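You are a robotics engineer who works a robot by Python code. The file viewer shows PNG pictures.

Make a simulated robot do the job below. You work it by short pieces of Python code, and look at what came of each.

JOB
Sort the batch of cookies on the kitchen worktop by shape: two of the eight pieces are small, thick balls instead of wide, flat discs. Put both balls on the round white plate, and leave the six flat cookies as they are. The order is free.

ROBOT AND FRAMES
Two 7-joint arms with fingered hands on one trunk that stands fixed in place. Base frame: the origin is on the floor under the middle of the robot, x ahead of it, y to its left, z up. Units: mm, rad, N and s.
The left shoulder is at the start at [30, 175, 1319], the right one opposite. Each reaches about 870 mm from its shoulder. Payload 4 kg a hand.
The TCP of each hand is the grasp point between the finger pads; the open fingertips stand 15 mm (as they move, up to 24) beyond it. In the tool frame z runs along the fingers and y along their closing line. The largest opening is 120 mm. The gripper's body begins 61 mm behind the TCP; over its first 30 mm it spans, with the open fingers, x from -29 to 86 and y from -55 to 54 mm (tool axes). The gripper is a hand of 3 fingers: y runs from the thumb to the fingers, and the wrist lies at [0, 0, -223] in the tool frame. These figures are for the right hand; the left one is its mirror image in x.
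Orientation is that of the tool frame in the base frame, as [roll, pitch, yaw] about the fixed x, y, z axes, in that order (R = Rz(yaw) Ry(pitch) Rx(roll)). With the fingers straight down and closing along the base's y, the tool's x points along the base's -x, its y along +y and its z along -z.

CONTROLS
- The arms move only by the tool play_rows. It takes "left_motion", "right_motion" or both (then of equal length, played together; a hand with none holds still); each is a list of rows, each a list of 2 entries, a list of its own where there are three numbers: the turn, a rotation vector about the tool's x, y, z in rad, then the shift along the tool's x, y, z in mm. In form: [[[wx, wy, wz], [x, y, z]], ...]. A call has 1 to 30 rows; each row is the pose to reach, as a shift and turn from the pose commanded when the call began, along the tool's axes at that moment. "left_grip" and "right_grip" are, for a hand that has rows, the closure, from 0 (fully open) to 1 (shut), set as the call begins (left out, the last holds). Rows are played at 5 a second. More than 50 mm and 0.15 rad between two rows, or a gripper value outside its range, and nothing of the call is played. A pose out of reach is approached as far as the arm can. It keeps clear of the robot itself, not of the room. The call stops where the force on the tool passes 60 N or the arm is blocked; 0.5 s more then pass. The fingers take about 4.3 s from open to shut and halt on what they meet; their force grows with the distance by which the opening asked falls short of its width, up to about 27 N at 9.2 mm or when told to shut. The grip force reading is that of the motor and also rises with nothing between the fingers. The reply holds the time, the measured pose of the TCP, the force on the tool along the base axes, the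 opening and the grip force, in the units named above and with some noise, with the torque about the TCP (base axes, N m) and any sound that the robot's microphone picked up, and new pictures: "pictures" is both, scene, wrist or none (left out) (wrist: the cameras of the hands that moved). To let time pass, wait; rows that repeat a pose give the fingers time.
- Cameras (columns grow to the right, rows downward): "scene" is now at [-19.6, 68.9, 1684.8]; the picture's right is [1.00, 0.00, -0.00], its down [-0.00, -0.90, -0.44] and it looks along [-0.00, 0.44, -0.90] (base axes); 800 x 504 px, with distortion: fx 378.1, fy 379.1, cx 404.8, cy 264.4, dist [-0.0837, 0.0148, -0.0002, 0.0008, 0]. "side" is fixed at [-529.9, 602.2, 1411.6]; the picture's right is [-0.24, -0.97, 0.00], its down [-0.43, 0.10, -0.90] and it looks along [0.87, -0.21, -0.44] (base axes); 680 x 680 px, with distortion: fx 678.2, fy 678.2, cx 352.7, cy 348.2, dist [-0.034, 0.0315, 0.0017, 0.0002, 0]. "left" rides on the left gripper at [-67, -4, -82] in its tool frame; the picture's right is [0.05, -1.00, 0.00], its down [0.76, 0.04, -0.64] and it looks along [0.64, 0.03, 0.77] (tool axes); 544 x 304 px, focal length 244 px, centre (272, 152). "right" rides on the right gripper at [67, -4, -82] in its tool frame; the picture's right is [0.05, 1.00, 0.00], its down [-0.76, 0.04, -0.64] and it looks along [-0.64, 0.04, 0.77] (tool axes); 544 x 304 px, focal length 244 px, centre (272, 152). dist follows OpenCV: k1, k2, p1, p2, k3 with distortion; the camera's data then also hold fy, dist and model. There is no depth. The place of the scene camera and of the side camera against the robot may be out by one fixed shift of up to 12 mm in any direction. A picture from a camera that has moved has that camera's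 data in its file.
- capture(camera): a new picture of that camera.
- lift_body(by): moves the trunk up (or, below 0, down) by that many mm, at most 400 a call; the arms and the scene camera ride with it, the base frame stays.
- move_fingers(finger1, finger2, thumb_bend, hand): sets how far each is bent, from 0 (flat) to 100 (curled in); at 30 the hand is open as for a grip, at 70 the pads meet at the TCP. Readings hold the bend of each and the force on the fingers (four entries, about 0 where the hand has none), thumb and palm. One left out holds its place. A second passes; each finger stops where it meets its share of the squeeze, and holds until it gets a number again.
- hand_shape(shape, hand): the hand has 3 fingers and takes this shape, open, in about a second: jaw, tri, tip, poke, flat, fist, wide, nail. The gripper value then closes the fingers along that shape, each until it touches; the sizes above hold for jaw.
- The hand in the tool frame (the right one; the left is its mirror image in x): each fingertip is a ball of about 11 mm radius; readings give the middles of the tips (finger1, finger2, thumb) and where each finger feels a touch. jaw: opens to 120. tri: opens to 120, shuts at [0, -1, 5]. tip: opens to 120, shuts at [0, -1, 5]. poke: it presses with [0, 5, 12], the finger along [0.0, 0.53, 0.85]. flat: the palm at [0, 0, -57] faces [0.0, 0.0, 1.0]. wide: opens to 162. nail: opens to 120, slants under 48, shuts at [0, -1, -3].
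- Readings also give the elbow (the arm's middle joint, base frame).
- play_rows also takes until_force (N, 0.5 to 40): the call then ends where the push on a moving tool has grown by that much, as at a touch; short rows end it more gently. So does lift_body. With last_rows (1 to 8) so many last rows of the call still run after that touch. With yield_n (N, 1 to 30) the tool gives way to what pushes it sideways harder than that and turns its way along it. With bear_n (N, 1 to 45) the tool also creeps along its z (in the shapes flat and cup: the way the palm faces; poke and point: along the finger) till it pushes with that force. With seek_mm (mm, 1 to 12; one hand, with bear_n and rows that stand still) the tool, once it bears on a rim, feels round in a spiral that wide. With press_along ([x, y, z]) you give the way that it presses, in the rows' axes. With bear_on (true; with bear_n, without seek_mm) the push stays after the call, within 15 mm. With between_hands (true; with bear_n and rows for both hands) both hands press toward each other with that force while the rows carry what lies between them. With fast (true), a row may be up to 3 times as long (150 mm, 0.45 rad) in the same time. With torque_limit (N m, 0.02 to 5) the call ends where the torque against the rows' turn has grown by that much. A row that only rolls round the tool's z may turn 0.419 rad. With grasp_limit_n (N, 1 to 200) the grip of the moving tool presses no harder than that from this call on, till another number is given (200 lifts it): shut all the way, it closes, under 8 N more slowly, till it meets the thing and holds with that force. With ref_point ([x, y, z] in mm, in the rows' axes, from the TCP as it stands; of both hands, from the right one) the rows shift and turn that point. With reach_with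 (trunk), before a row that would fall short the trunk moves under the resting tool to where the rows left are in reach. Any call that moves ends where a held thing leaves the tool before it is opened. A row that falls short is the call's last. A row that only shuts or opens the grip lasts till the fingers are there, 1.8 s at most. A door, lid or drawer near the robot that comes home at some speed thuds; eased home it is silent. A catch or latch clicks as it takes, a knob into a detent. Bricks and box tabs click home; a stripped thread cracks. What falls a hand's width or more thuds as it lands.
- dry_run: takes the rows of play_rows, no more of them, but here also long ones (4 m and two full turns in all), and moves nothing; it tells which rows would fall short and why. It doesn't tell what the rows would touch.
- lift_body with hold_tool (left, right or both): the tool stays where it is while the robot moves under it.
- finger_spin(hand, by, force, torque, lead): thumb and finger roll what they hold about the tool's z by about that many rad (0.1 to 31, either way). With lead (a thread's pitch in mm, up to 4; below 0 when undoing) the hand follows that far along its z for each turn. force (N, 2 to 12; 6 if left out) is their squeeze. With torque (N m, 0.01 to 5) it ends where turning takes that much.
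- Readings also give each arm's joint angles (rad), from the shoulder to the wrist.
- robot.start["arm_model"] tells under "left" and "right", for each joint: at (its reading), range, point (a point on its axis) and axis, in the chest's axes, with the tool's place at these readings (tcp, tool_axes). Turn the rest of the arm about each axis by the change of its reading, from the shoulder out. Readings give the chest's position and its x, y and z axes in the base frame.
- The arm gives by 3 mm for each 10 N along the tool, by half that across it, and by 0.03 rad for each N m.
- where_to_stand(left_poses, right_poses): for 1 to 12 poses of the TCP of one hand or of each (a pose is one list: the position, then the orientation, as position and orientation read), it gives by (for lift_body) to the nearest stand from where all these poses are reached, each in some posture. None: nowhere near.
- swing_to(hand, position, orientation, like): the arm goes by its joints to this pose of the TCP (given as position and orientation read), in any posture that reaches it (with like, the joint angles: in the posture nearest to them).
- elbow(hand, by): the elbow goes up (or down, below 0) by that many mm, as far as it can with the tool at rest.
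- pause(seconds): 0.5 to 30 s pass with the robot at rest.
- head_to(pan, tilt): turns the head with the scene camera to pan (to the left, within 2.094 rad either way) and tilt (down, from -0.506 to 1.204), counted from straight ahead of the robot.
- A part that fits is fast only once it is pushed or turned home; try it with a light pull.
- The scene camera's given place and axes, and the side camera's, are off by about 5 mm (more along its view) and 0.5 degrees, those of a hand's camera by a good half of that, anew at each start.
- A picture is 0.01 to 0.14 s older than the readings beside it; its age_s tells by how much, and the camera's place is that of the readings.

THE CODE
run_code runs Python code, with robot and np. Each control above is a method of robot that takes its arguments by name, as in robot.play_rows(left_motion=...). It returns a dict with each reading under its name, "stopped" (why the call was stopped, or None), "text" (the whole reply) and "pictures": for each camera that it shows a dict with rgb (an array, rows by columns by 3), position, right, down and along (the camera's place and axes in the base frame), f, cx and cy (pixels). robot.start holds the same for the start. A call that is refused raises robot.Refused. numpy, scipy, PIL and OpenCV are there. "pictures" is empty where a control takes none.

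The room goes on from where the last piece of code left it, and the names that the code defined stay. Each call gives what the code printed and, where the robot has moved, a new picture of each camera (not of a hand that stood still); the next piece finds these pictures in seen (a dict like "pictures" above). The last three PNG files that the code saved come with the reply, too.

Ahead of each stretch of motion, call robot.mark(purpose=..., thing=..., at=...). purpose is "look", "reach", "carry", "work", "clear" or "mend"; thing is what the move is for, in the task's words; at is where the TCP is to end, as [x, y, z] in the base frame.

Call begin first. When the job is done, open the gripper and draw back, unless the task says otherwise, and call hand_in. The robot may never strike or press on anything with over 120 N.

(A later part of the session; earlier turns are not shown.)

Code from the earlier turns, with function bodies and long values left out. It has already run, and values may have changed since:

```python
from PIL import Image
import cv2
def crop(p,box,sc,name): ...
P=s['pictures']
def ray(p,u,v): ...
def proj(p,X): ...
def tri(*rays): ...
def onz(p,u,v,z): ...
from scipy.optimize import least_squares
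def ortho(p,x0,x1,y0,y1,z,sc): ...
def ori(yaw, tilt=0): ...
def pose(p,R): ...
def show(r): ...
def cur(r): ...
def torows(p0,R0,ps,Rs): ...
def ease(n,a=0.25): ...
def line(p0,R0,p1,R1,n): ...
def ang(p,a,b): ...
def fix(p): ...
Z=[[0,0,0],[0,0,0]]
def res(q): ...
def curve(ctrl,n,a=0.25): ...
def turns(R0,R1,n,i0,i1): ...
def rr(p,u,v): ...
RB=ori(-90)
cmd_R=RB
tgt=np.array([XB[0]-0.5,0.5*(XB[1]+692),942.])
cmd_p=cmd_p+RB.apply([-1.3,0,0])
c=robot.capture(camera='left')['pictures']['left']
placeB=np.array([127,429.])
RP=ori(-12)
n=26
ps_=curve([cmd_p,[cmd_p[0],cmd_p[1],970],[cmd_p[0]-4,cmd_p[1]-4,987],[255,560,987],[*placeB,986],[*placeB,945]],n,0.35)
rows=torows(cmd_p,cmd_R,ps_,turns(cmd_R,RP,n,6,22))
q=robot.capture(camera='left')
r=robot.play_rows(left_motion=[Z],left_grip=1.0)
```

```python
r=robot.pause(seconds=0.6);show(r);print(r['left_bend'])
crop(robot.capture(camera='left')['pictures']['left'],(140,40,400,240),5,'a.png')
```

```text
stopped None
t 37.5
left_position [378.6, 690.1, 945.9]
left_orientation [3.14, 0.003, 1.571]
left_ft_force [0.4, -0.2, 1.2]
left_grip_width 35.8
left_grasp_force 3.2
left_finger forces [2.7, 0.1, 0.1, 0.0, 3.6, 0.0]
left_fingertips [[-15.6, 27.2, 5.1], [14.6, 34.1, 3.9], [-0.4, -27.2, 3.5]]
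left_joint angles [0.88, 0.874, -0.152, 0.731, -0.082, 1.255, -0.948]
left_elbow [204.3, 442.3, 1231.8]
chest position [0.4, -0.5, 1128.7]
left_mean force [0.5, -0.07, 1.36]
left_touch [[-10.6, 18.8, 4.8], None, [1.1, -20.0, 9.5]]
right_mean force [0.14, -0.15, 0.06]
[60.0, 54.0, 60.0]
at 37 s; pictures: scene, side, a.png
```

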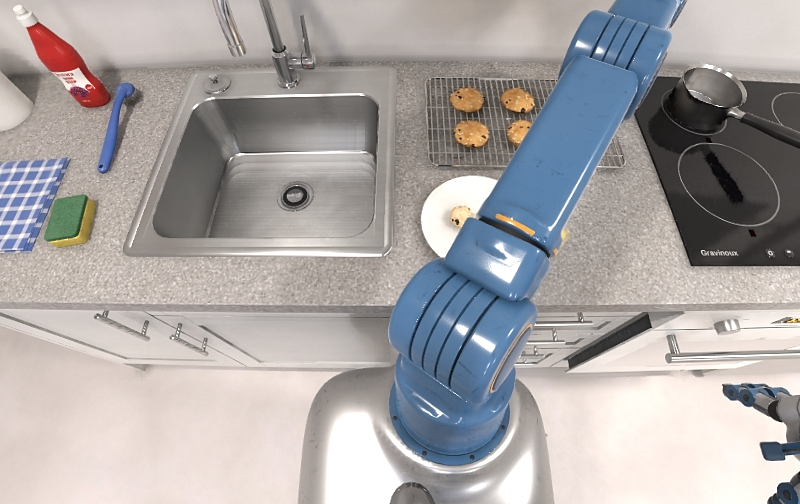

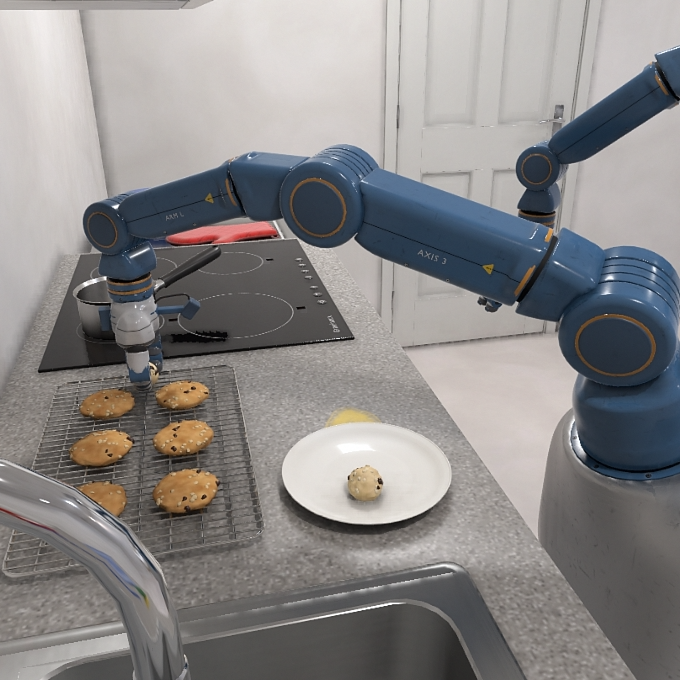

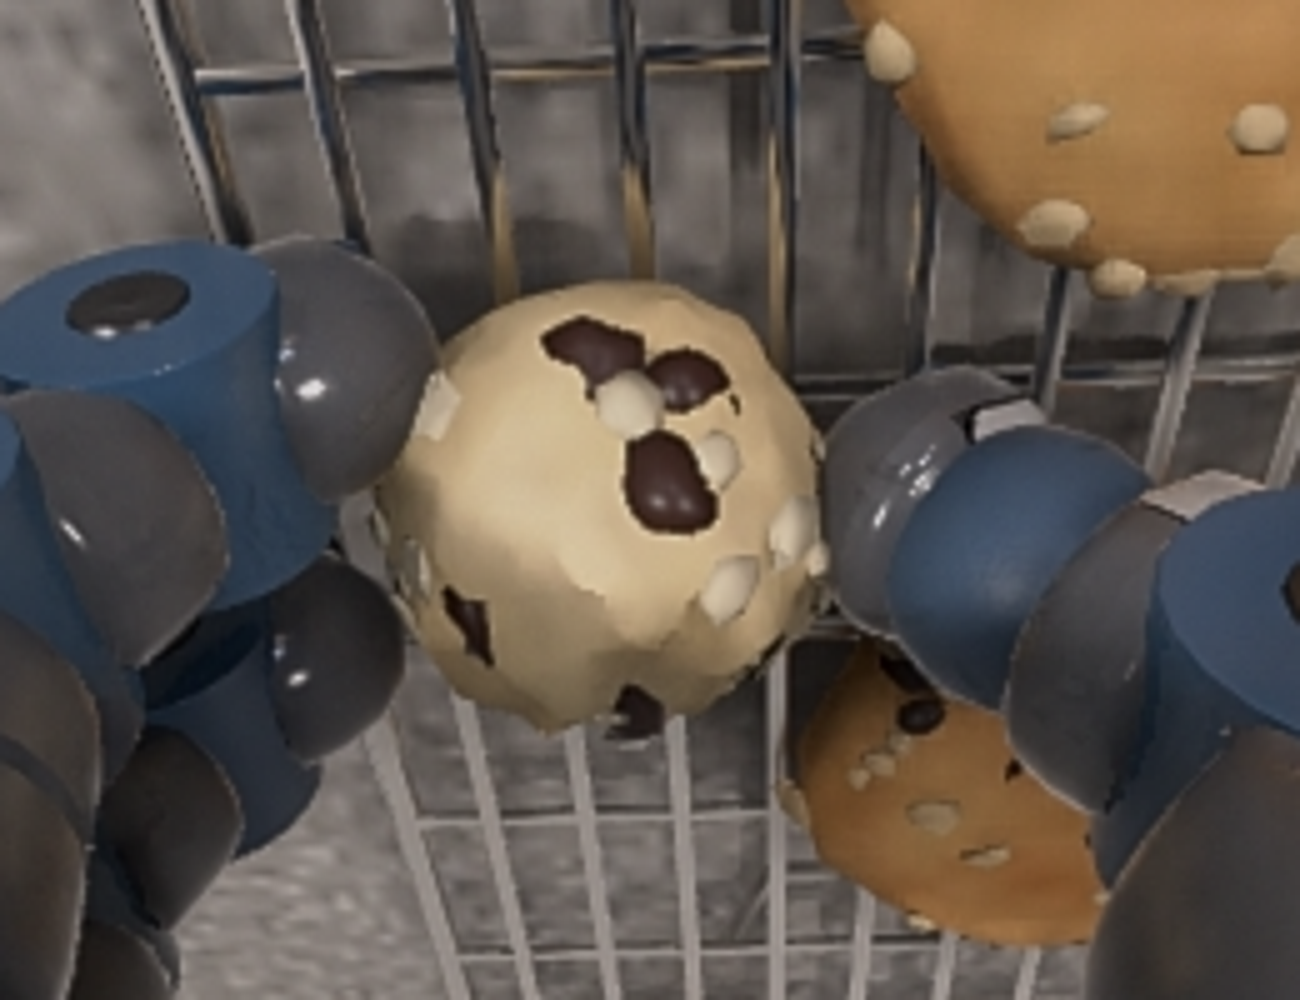

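```python
robot.mark(purpose='mend',thing='second ball (one finger stopped short; close anew)',at=[379,690,945])
r=robot.play_rows(left_motion=[Z],left_grip=0.63);print(r['left_grip_width'],r['left_fingertips'],r['left_finger forces'],r['left_bend'],r.get('left_touch'))
r=robot.play_rows(left_motion=[Z],left_grip=1.0,grasp_limit_n=8);show(r);print(r['left_bend'])
crop(robot.capture(camera='left')['pictures']['left'],(140,40,400,240),5,'a.png')
```

```text
43.3 [[-16.5, 30.1, 4.9], [14.6, 34.1, 3.9], [1.3, -31.4, 3.5]] [0.3, 0.0, 0.1, 0.1, 0.7, 0.0] [57.0, 55.0, 56.0] [[-9.7, 28.0, 16.6], None, [2.8, -32.5, 16.6]]
stopped None
t 40.0
left_position [377.7, 690.7, 945.2]
left_orientation [-3.141, 0.003, 1.571]
left_ft_force [-1.3, 0.0, 1.8]
left_grip_width 29.4
left_grasp_force 7.3
left_finger forces [3.2, 2.7, 0.0, 0.0, 8.2, 0.1]
left_fingertips [[-15.3, 23.9, 4.8], [16.3, 26.2, 5.4], [0.1, -25.4, 3.8]]
left_joint angles [0.88, 0.874, -0.154, 0.73, -0.084, 1.257, -0.946]
left_elbow [205.1, 441.7, 1231.8]
chest position [0.2, -0.6, 1128.7]
left_mean force [-0.58, 0.24, 2.34]
left_touch [[-9.8, 18.4, 6.2], [10.2, 17.3, 5.3], [0.3, -19.6, 8.9]]
right_mean force [0.01, -0.26, 0.11]
left joints allow a turn about the tool's z of [2.269, -4.189]
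[61.0, 60.0, 60.0]
at 40 s; pictures: scene, left, side, a.png
```

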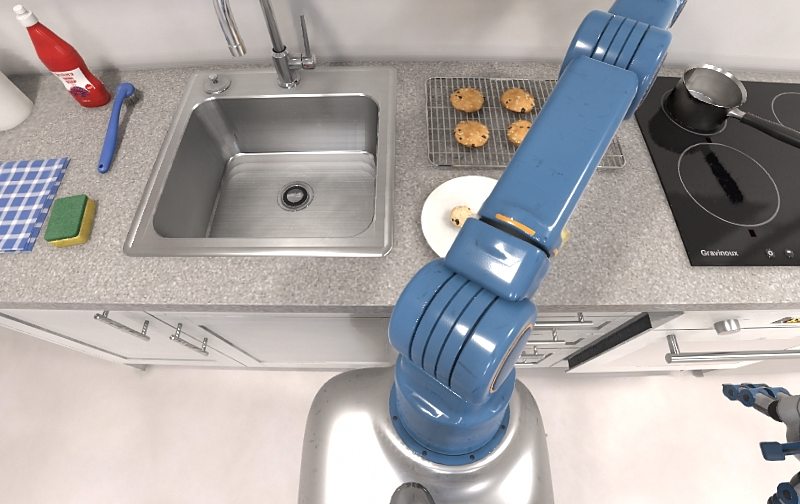

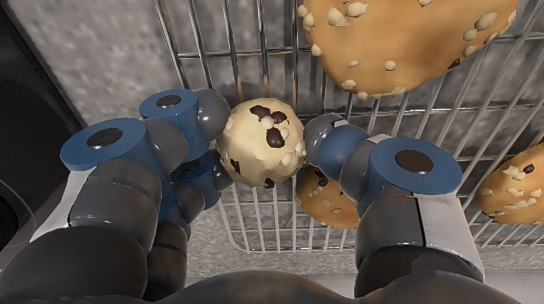

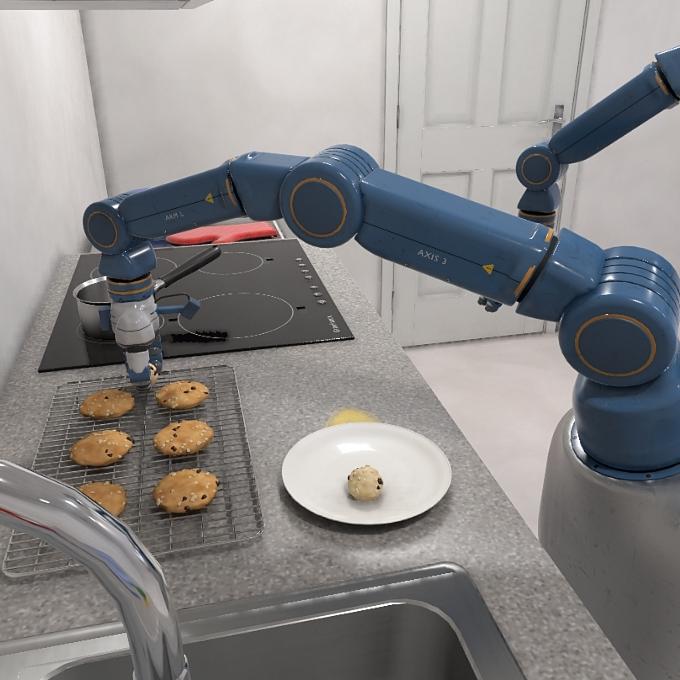

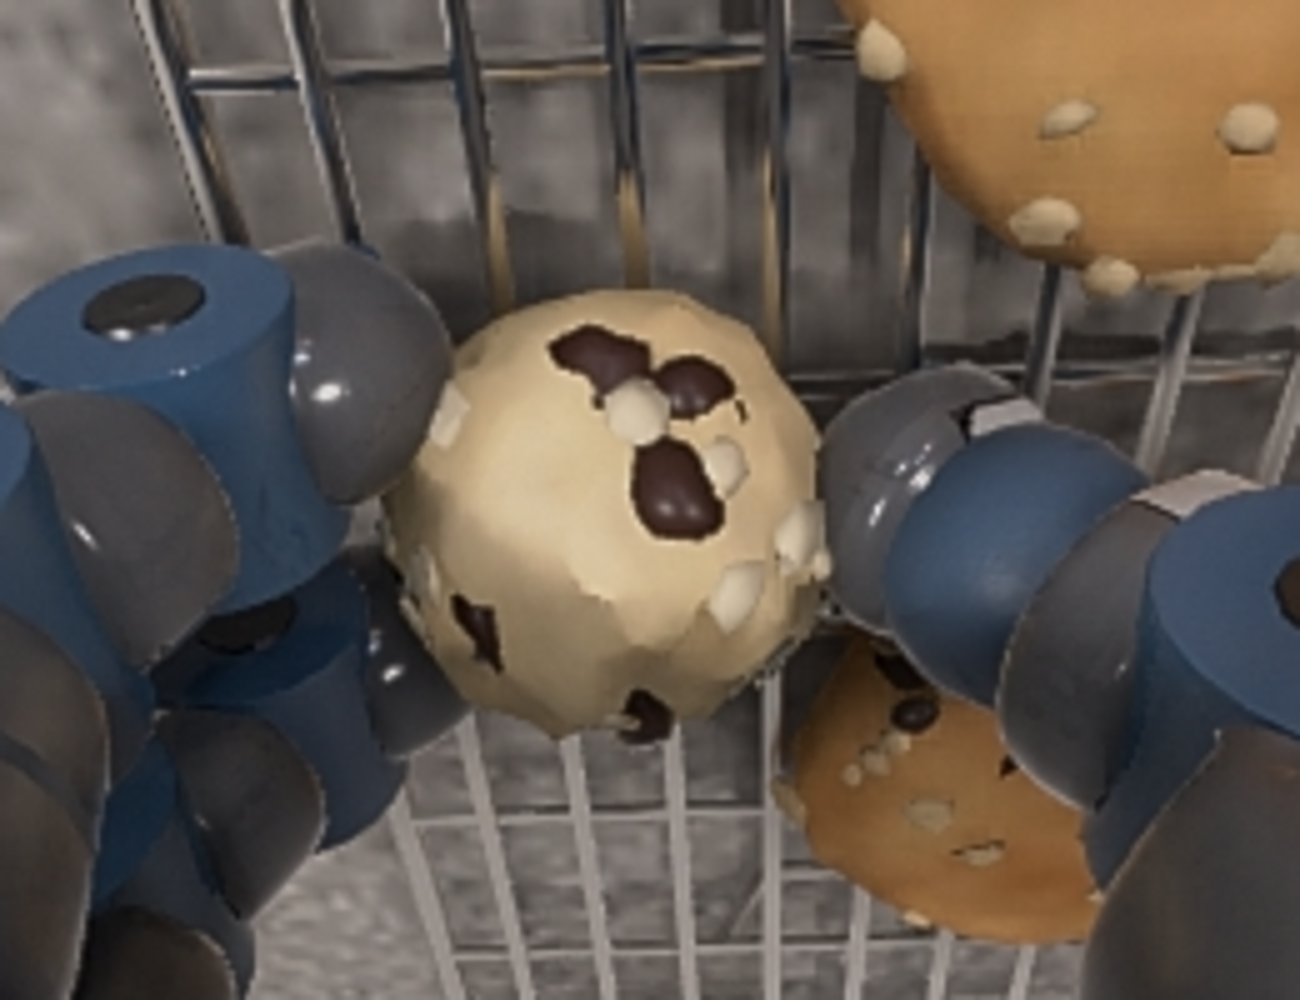

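```python
n=29
ps_=curve([cmd_p,[cmd_p[0],cmd_p[1],970],[cmd_p[0]-4,cmd_p[1]-4,986],[255,560,986],[*placeB,985],[*placeB,943]],n,0.42)
rows=torows(cmd_p,cmd_R,ps_,turns(cmd_R,RP,n,7,24))
robot.mark(purpose='carry',thing='second ball, to the round white plate',at=[127,429,934])
r=robot.play_rows(left_motion=rows);show(r)
if r['stopped'] is None:
    cmd_p=ps_[-1];cmd_R=RP
    r=robot.play_rows(left_motion=[[[0,0,0],[0,0,2.0*i]] for i in range(1,8)],until_force=2);show(r)
```

```text
stopped None
t 46.0
left_position [128.5, 430.5, 944.2]
left_orientation [-3.14, -0.002, 2.933]
left_ft_force [-0.9, -0.4, -1.4]
left_grip_width 29.4
left_grasp_force 8.1
left_finger forces [3.8, 3.6, 0.0, 0.1, 6.6, 0.0]
left_fingertips [[-15.5, 23.9, 5.2], [15.5, 25.1, 5.0], [0.1, -25.4, 3.8]]
left_joint angles [0.703, -0.049, -0.45, 2.482, -0.412, 0.414, 0.559]
left_elbow [33.6, 309.9, 1436.5]
chest position [0.3, -0.4, 1128.7]
left_touch [[-10.3, 17.5, 5.4], [10.9, 18.1, 5.3], [0.0, -17.9, 5.5]]
left joints allow a turn about the tool's z of [4.363, -2.443]
stopped stopped in row 7 (left hand): the force on the tool changed by as much as was asked; the commanded pose now lies on the row's line, as far along as the tool got
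t 47.9
left_position [127.6, 429.1, 933.6]
left_orientation [-3.14, -0.002, 2.931]
left_ft_force [0.4, 0.8, 0.8]
left_grip_width 29.3
left_grasp_force 8.0
left_finger forces [4.0, 3.7, 0.1, 0.0, 8.0, 0.0]
left_fingertips [[-15.5, 23.9, 5.2], [15.5, 25.1, 5.0], [0.1, -25.4, 3.8]]
left_joint angles [0.709, -0.01, -0.461, 2.489, -0.4, 0.367, 0.545]
left_elbow [40.0, 321.1, 1427.9]
chest position [0.2, -0.5, 1128.7]
left_touch [[-9.6, 17.8, 5.9], [10.5, 17.6, 5.7], [-0.2, -18.0, 6.8]]
left joints allow a turn about the tool's z of [3.491, -2.443]
stopped in row 7 (left hand) the force on the tool changed by as much as was asked; the commanded pose now lies on the row's line, as far along as the tool got
at 48 s; pictures: scene, left, side
```

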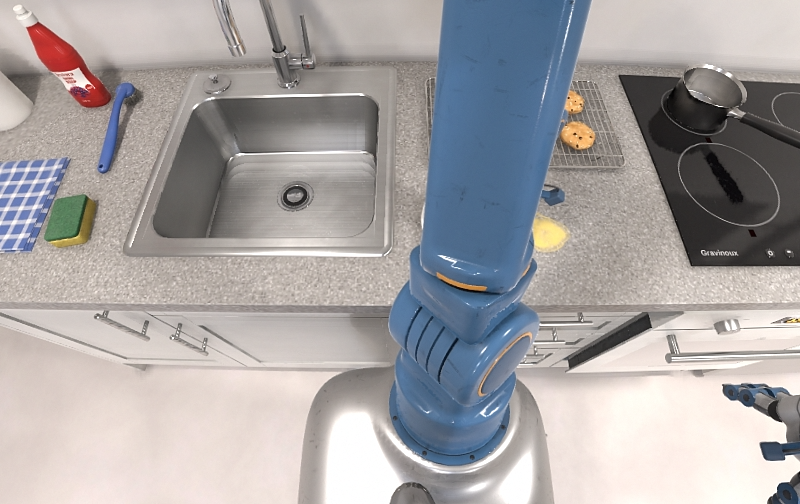

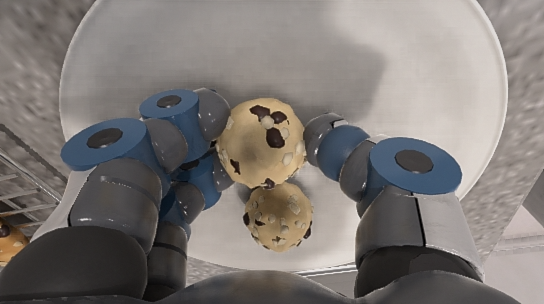

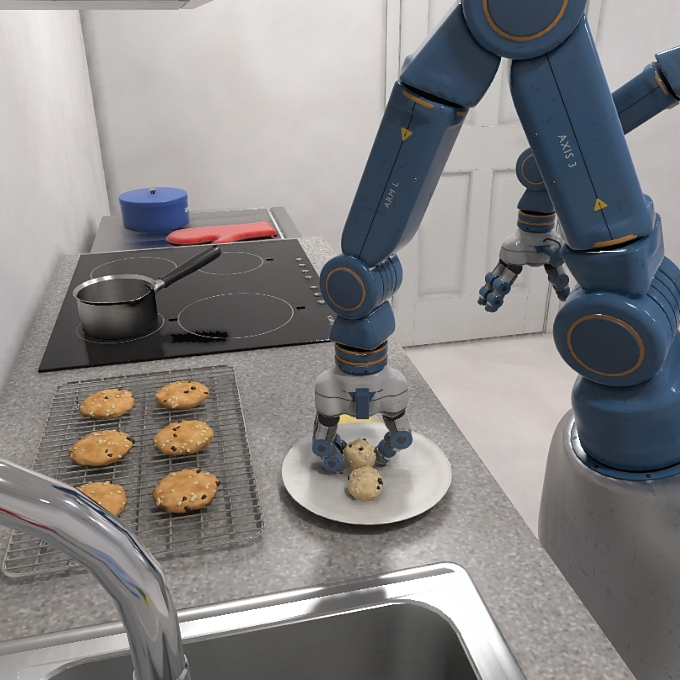

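```python
cmd_p=np.array([127,429,r['left_position'][2]]);tgt=np.array([135,432,1065.])
rows=[Z,Z]+line(cmd_p,RP,tgt,RP,14)
d=robot.dry_run(left_motion=rows)['text'];print(d)
if d.startswith('every row'):
    robot.mark(purpose='clear',thing='second ball, on the round white plate',at=tgt.tolist())
    r=robot.play_rows(left_motion=rows,left_grip=0.0);show(r)
e=robot.capture(camera='side')['pictures']['side']
im=np.vstack([P['side']['rgb'][340:600,0:480],e['rgb'][340:600,0:480]])
Image.fromarray(im).resize((1056,1144),Image.BICUBIC).save('a.png')
```

```text
every row is in reach
left fingertips at the last pose, as now bent (base frame): [[155.0, 453.0, 1061.0], [126.0, 460.0, 1061.0], [130.0, 407.0, 1063.0]]
stopped None
t 53.0
left_position [136.5, 432.8, 1065.1]
left_orientation [-3.14, -0.002, 2.931]
left_ft_force [-0.3, 0.0, 0.5]
left_grip_width 119.6
left_grasp_force 0.2
left_finger forces [0.1, 0.0, 0.1, 0.1, 0.0, 0.0]
left_fingertips [[-15.7, 70.9, 5.2], [15.1, 70.1, 5.2], [0.1, -72.0, 2.8]]
left_joint angles [0.654, -0.374, -0.3, 2.325, -0.391, 0.922, 0.607]
left_elbow [-49.6, 240.7, 1446.9]
chest position [0.3, -0.5, 1128.7]
left joints allow a turn about the tool's z of [4.538, -3.316]
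at 53 s; pictures: scene, left, side, a.png
```

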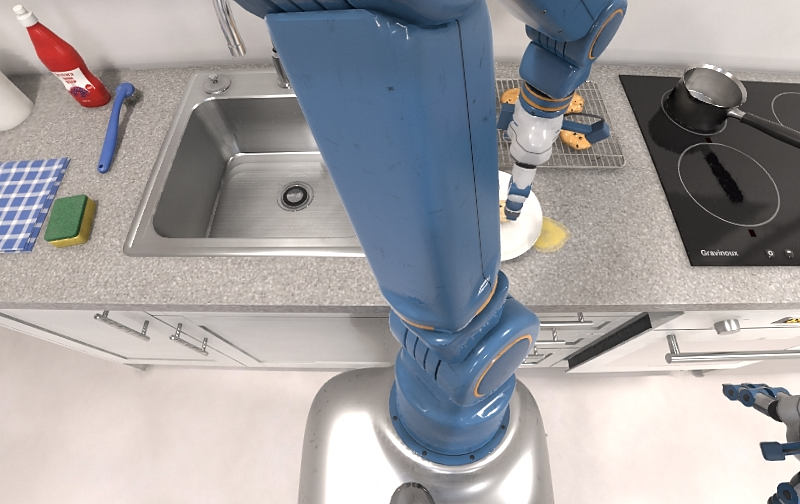

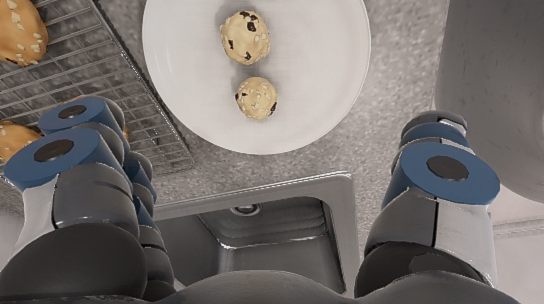

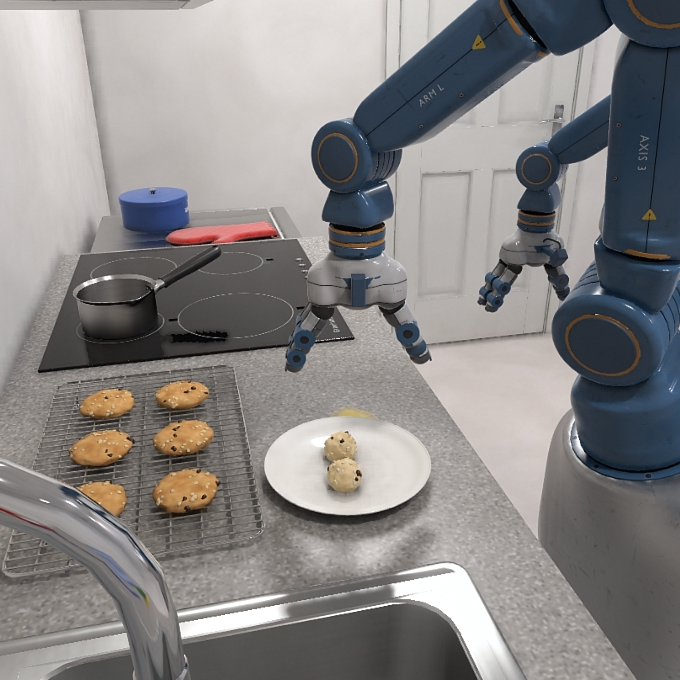

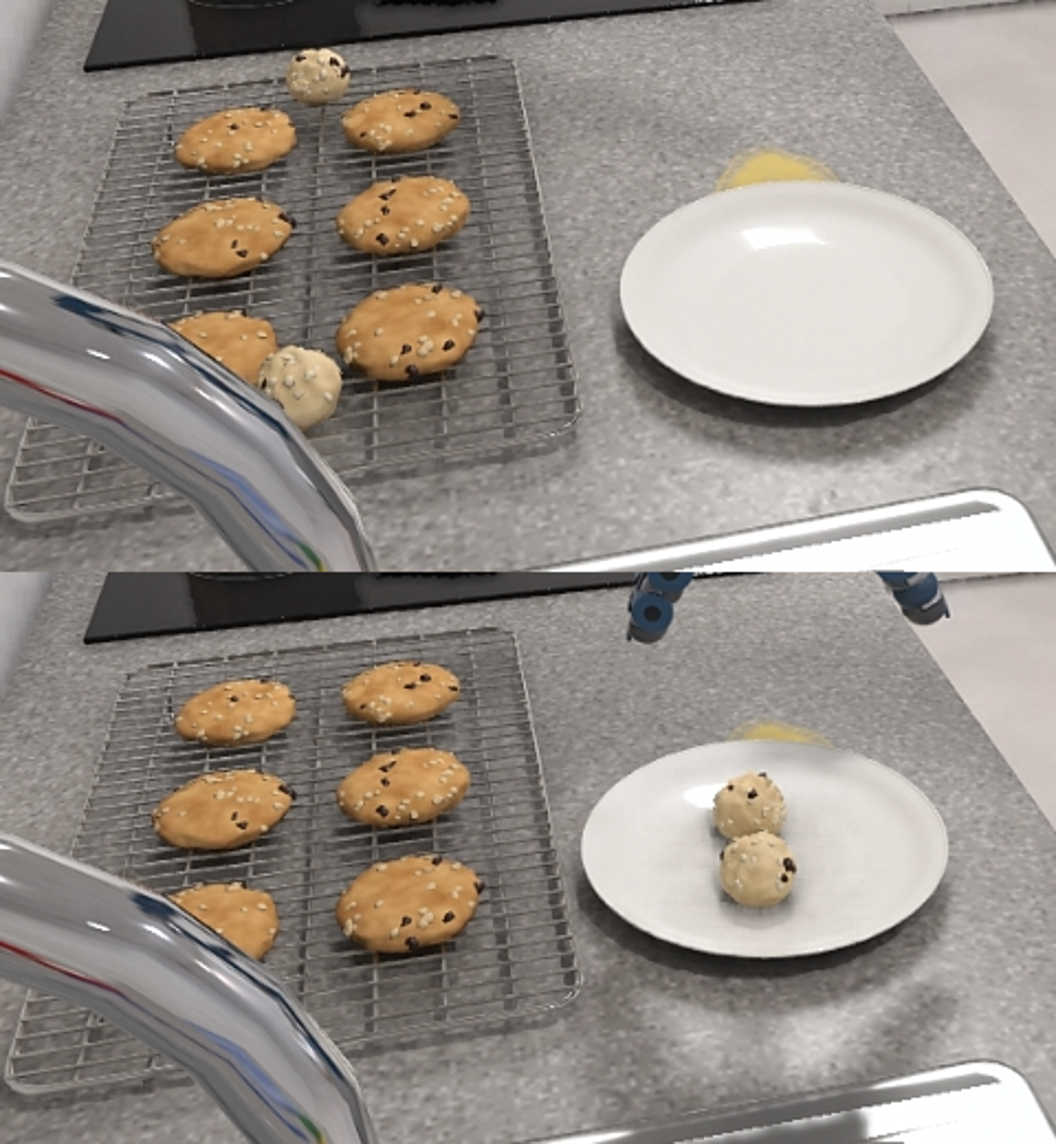

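```python
def platefit(p):
    g=p['rgb'][400:540,250:470].astype(float)
    m=((g.min(2)>178)&(g.max(2)-g.min(2)<22)).astype(np.uint8)
    m=cv2.morphologyEx(m,cv2.MORPH_OPEN,np.ones((5,5),np.uint8))
    n_,lab,st,_=cv2.connectedComponentsWithStats(m);k=1+np.argmax(st[1:,4])
    c=max(cv2.findContours((lab==k).astype(np.uint8),cv2.RETR_EXTERNAL,cv2.CHAIN_APPROX_NONE)[0],key=len)[:,0]
    Q=np.array([onz(p,250+u+.5,400+v+.5,933)[:2] for u,v in c])
    f=least_squares(lambda q:np.hypot(*(Q-q[:2]).T)-q[2],[100,440,100],loss='soft_l1')
    return f.x,np.median(np.abs(f.fun))
e2=robot.capture(camera='side')['pictures']['side'];l2=robot.capture(camera='left')['pictures']['left']
a,b=platefit(P['side']),platefit(e2);print(a,b,'shift',np.hypot(*(a[0][:2]-b[0][:2])))
A1=onz(fix(l2),257,98,930);B1=onz(fix(l2),245,38,930);print(A1,B1,'line now',np.degrees(np.arctan2(*(B1-A1)[1::-1])),'before',np.degrees(np.arctan2(429.1-436.5,127.6-73.2)))
print('from centre',np.hypot(*(A1[:2]-b[0][:2])),np.hypot(*(B1[:2]-b[0][:2])))
df=np.abs(cv2.GaussianBlur(e2['rgb'],(5,5),0).astype(int)-cv2.GaussianBlur(e['rgb'],(5,5),0))[400:540,250:470];print('change since release',df.max())
crop(l2,(130,0,390,170),4,'a.png');crop(e2,(230,390,470,550),5,'b.png')
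```

```text
(array([102.5, 432.1,  98.3]), np.float64(0.49102278199902116)) (array([122.2, 450.4,  98.3]), np.float64(0.6561517530161751)) shift 26.88818815173413
[ 92.7 456.4 930. ] [147.9 449.6 930. ] line now -7.038190758168643 before -7.746365107036746
from centre 30.091783657889856 25.727354166491452
change since release 2
at 53 s; pictures: a.png, b.png
```

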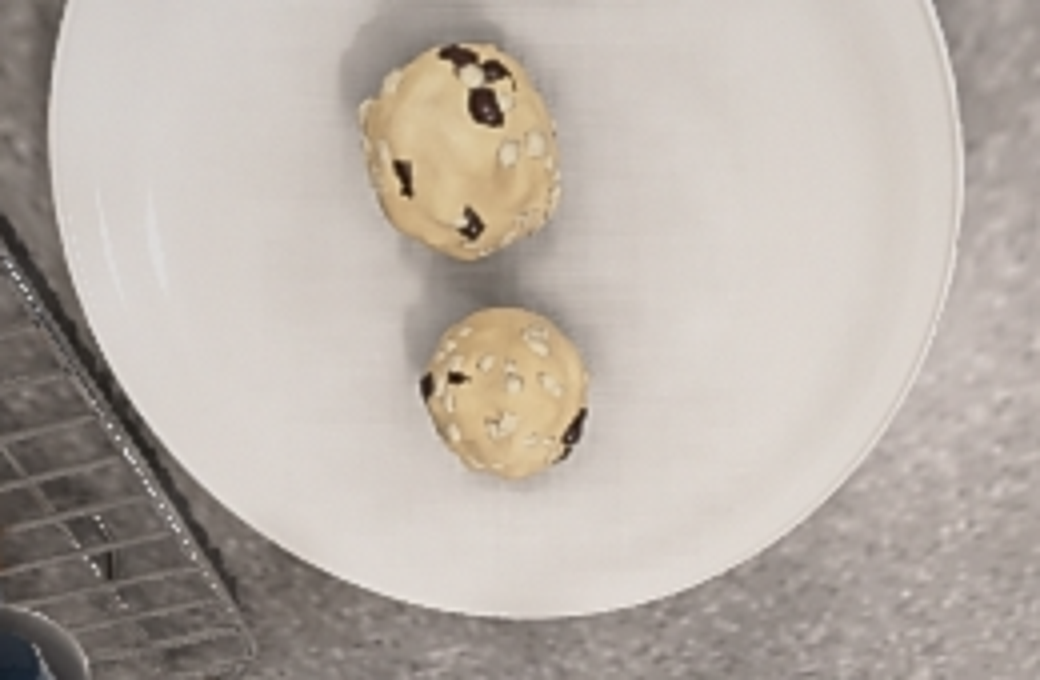

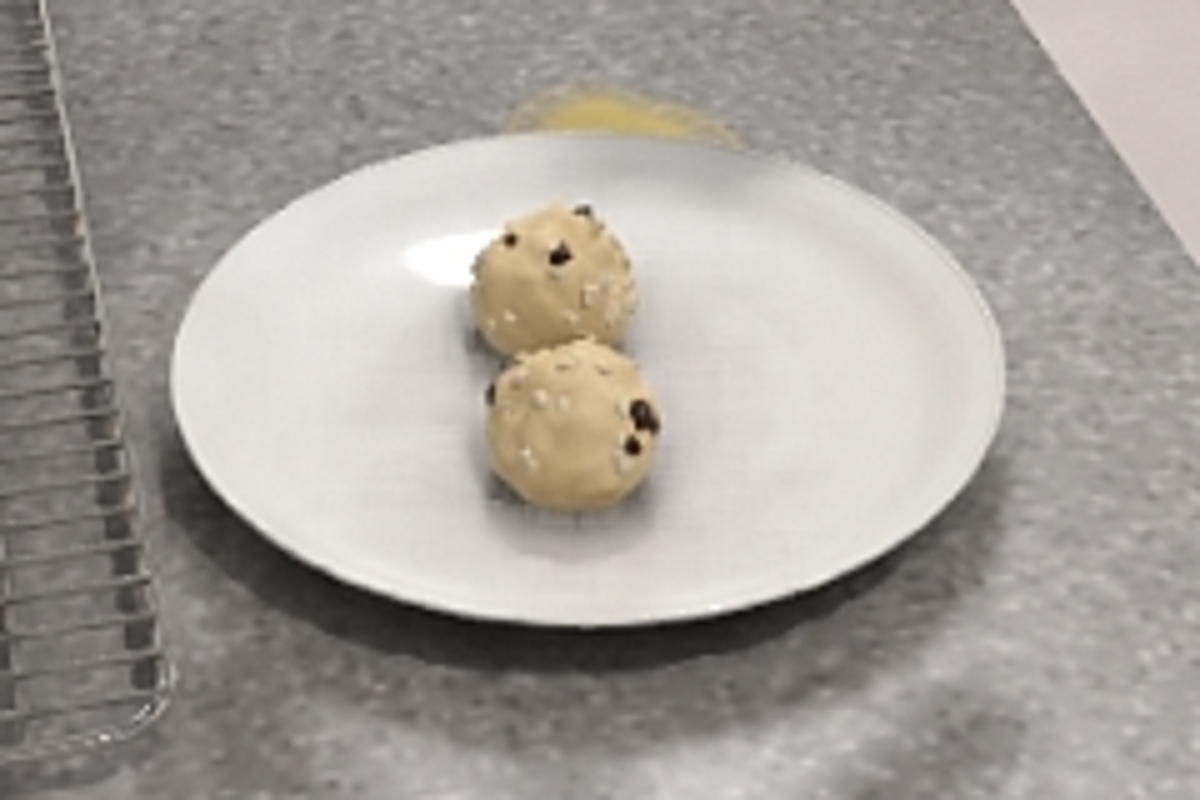

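Request:
hand_in()

```text
Handed in.
```

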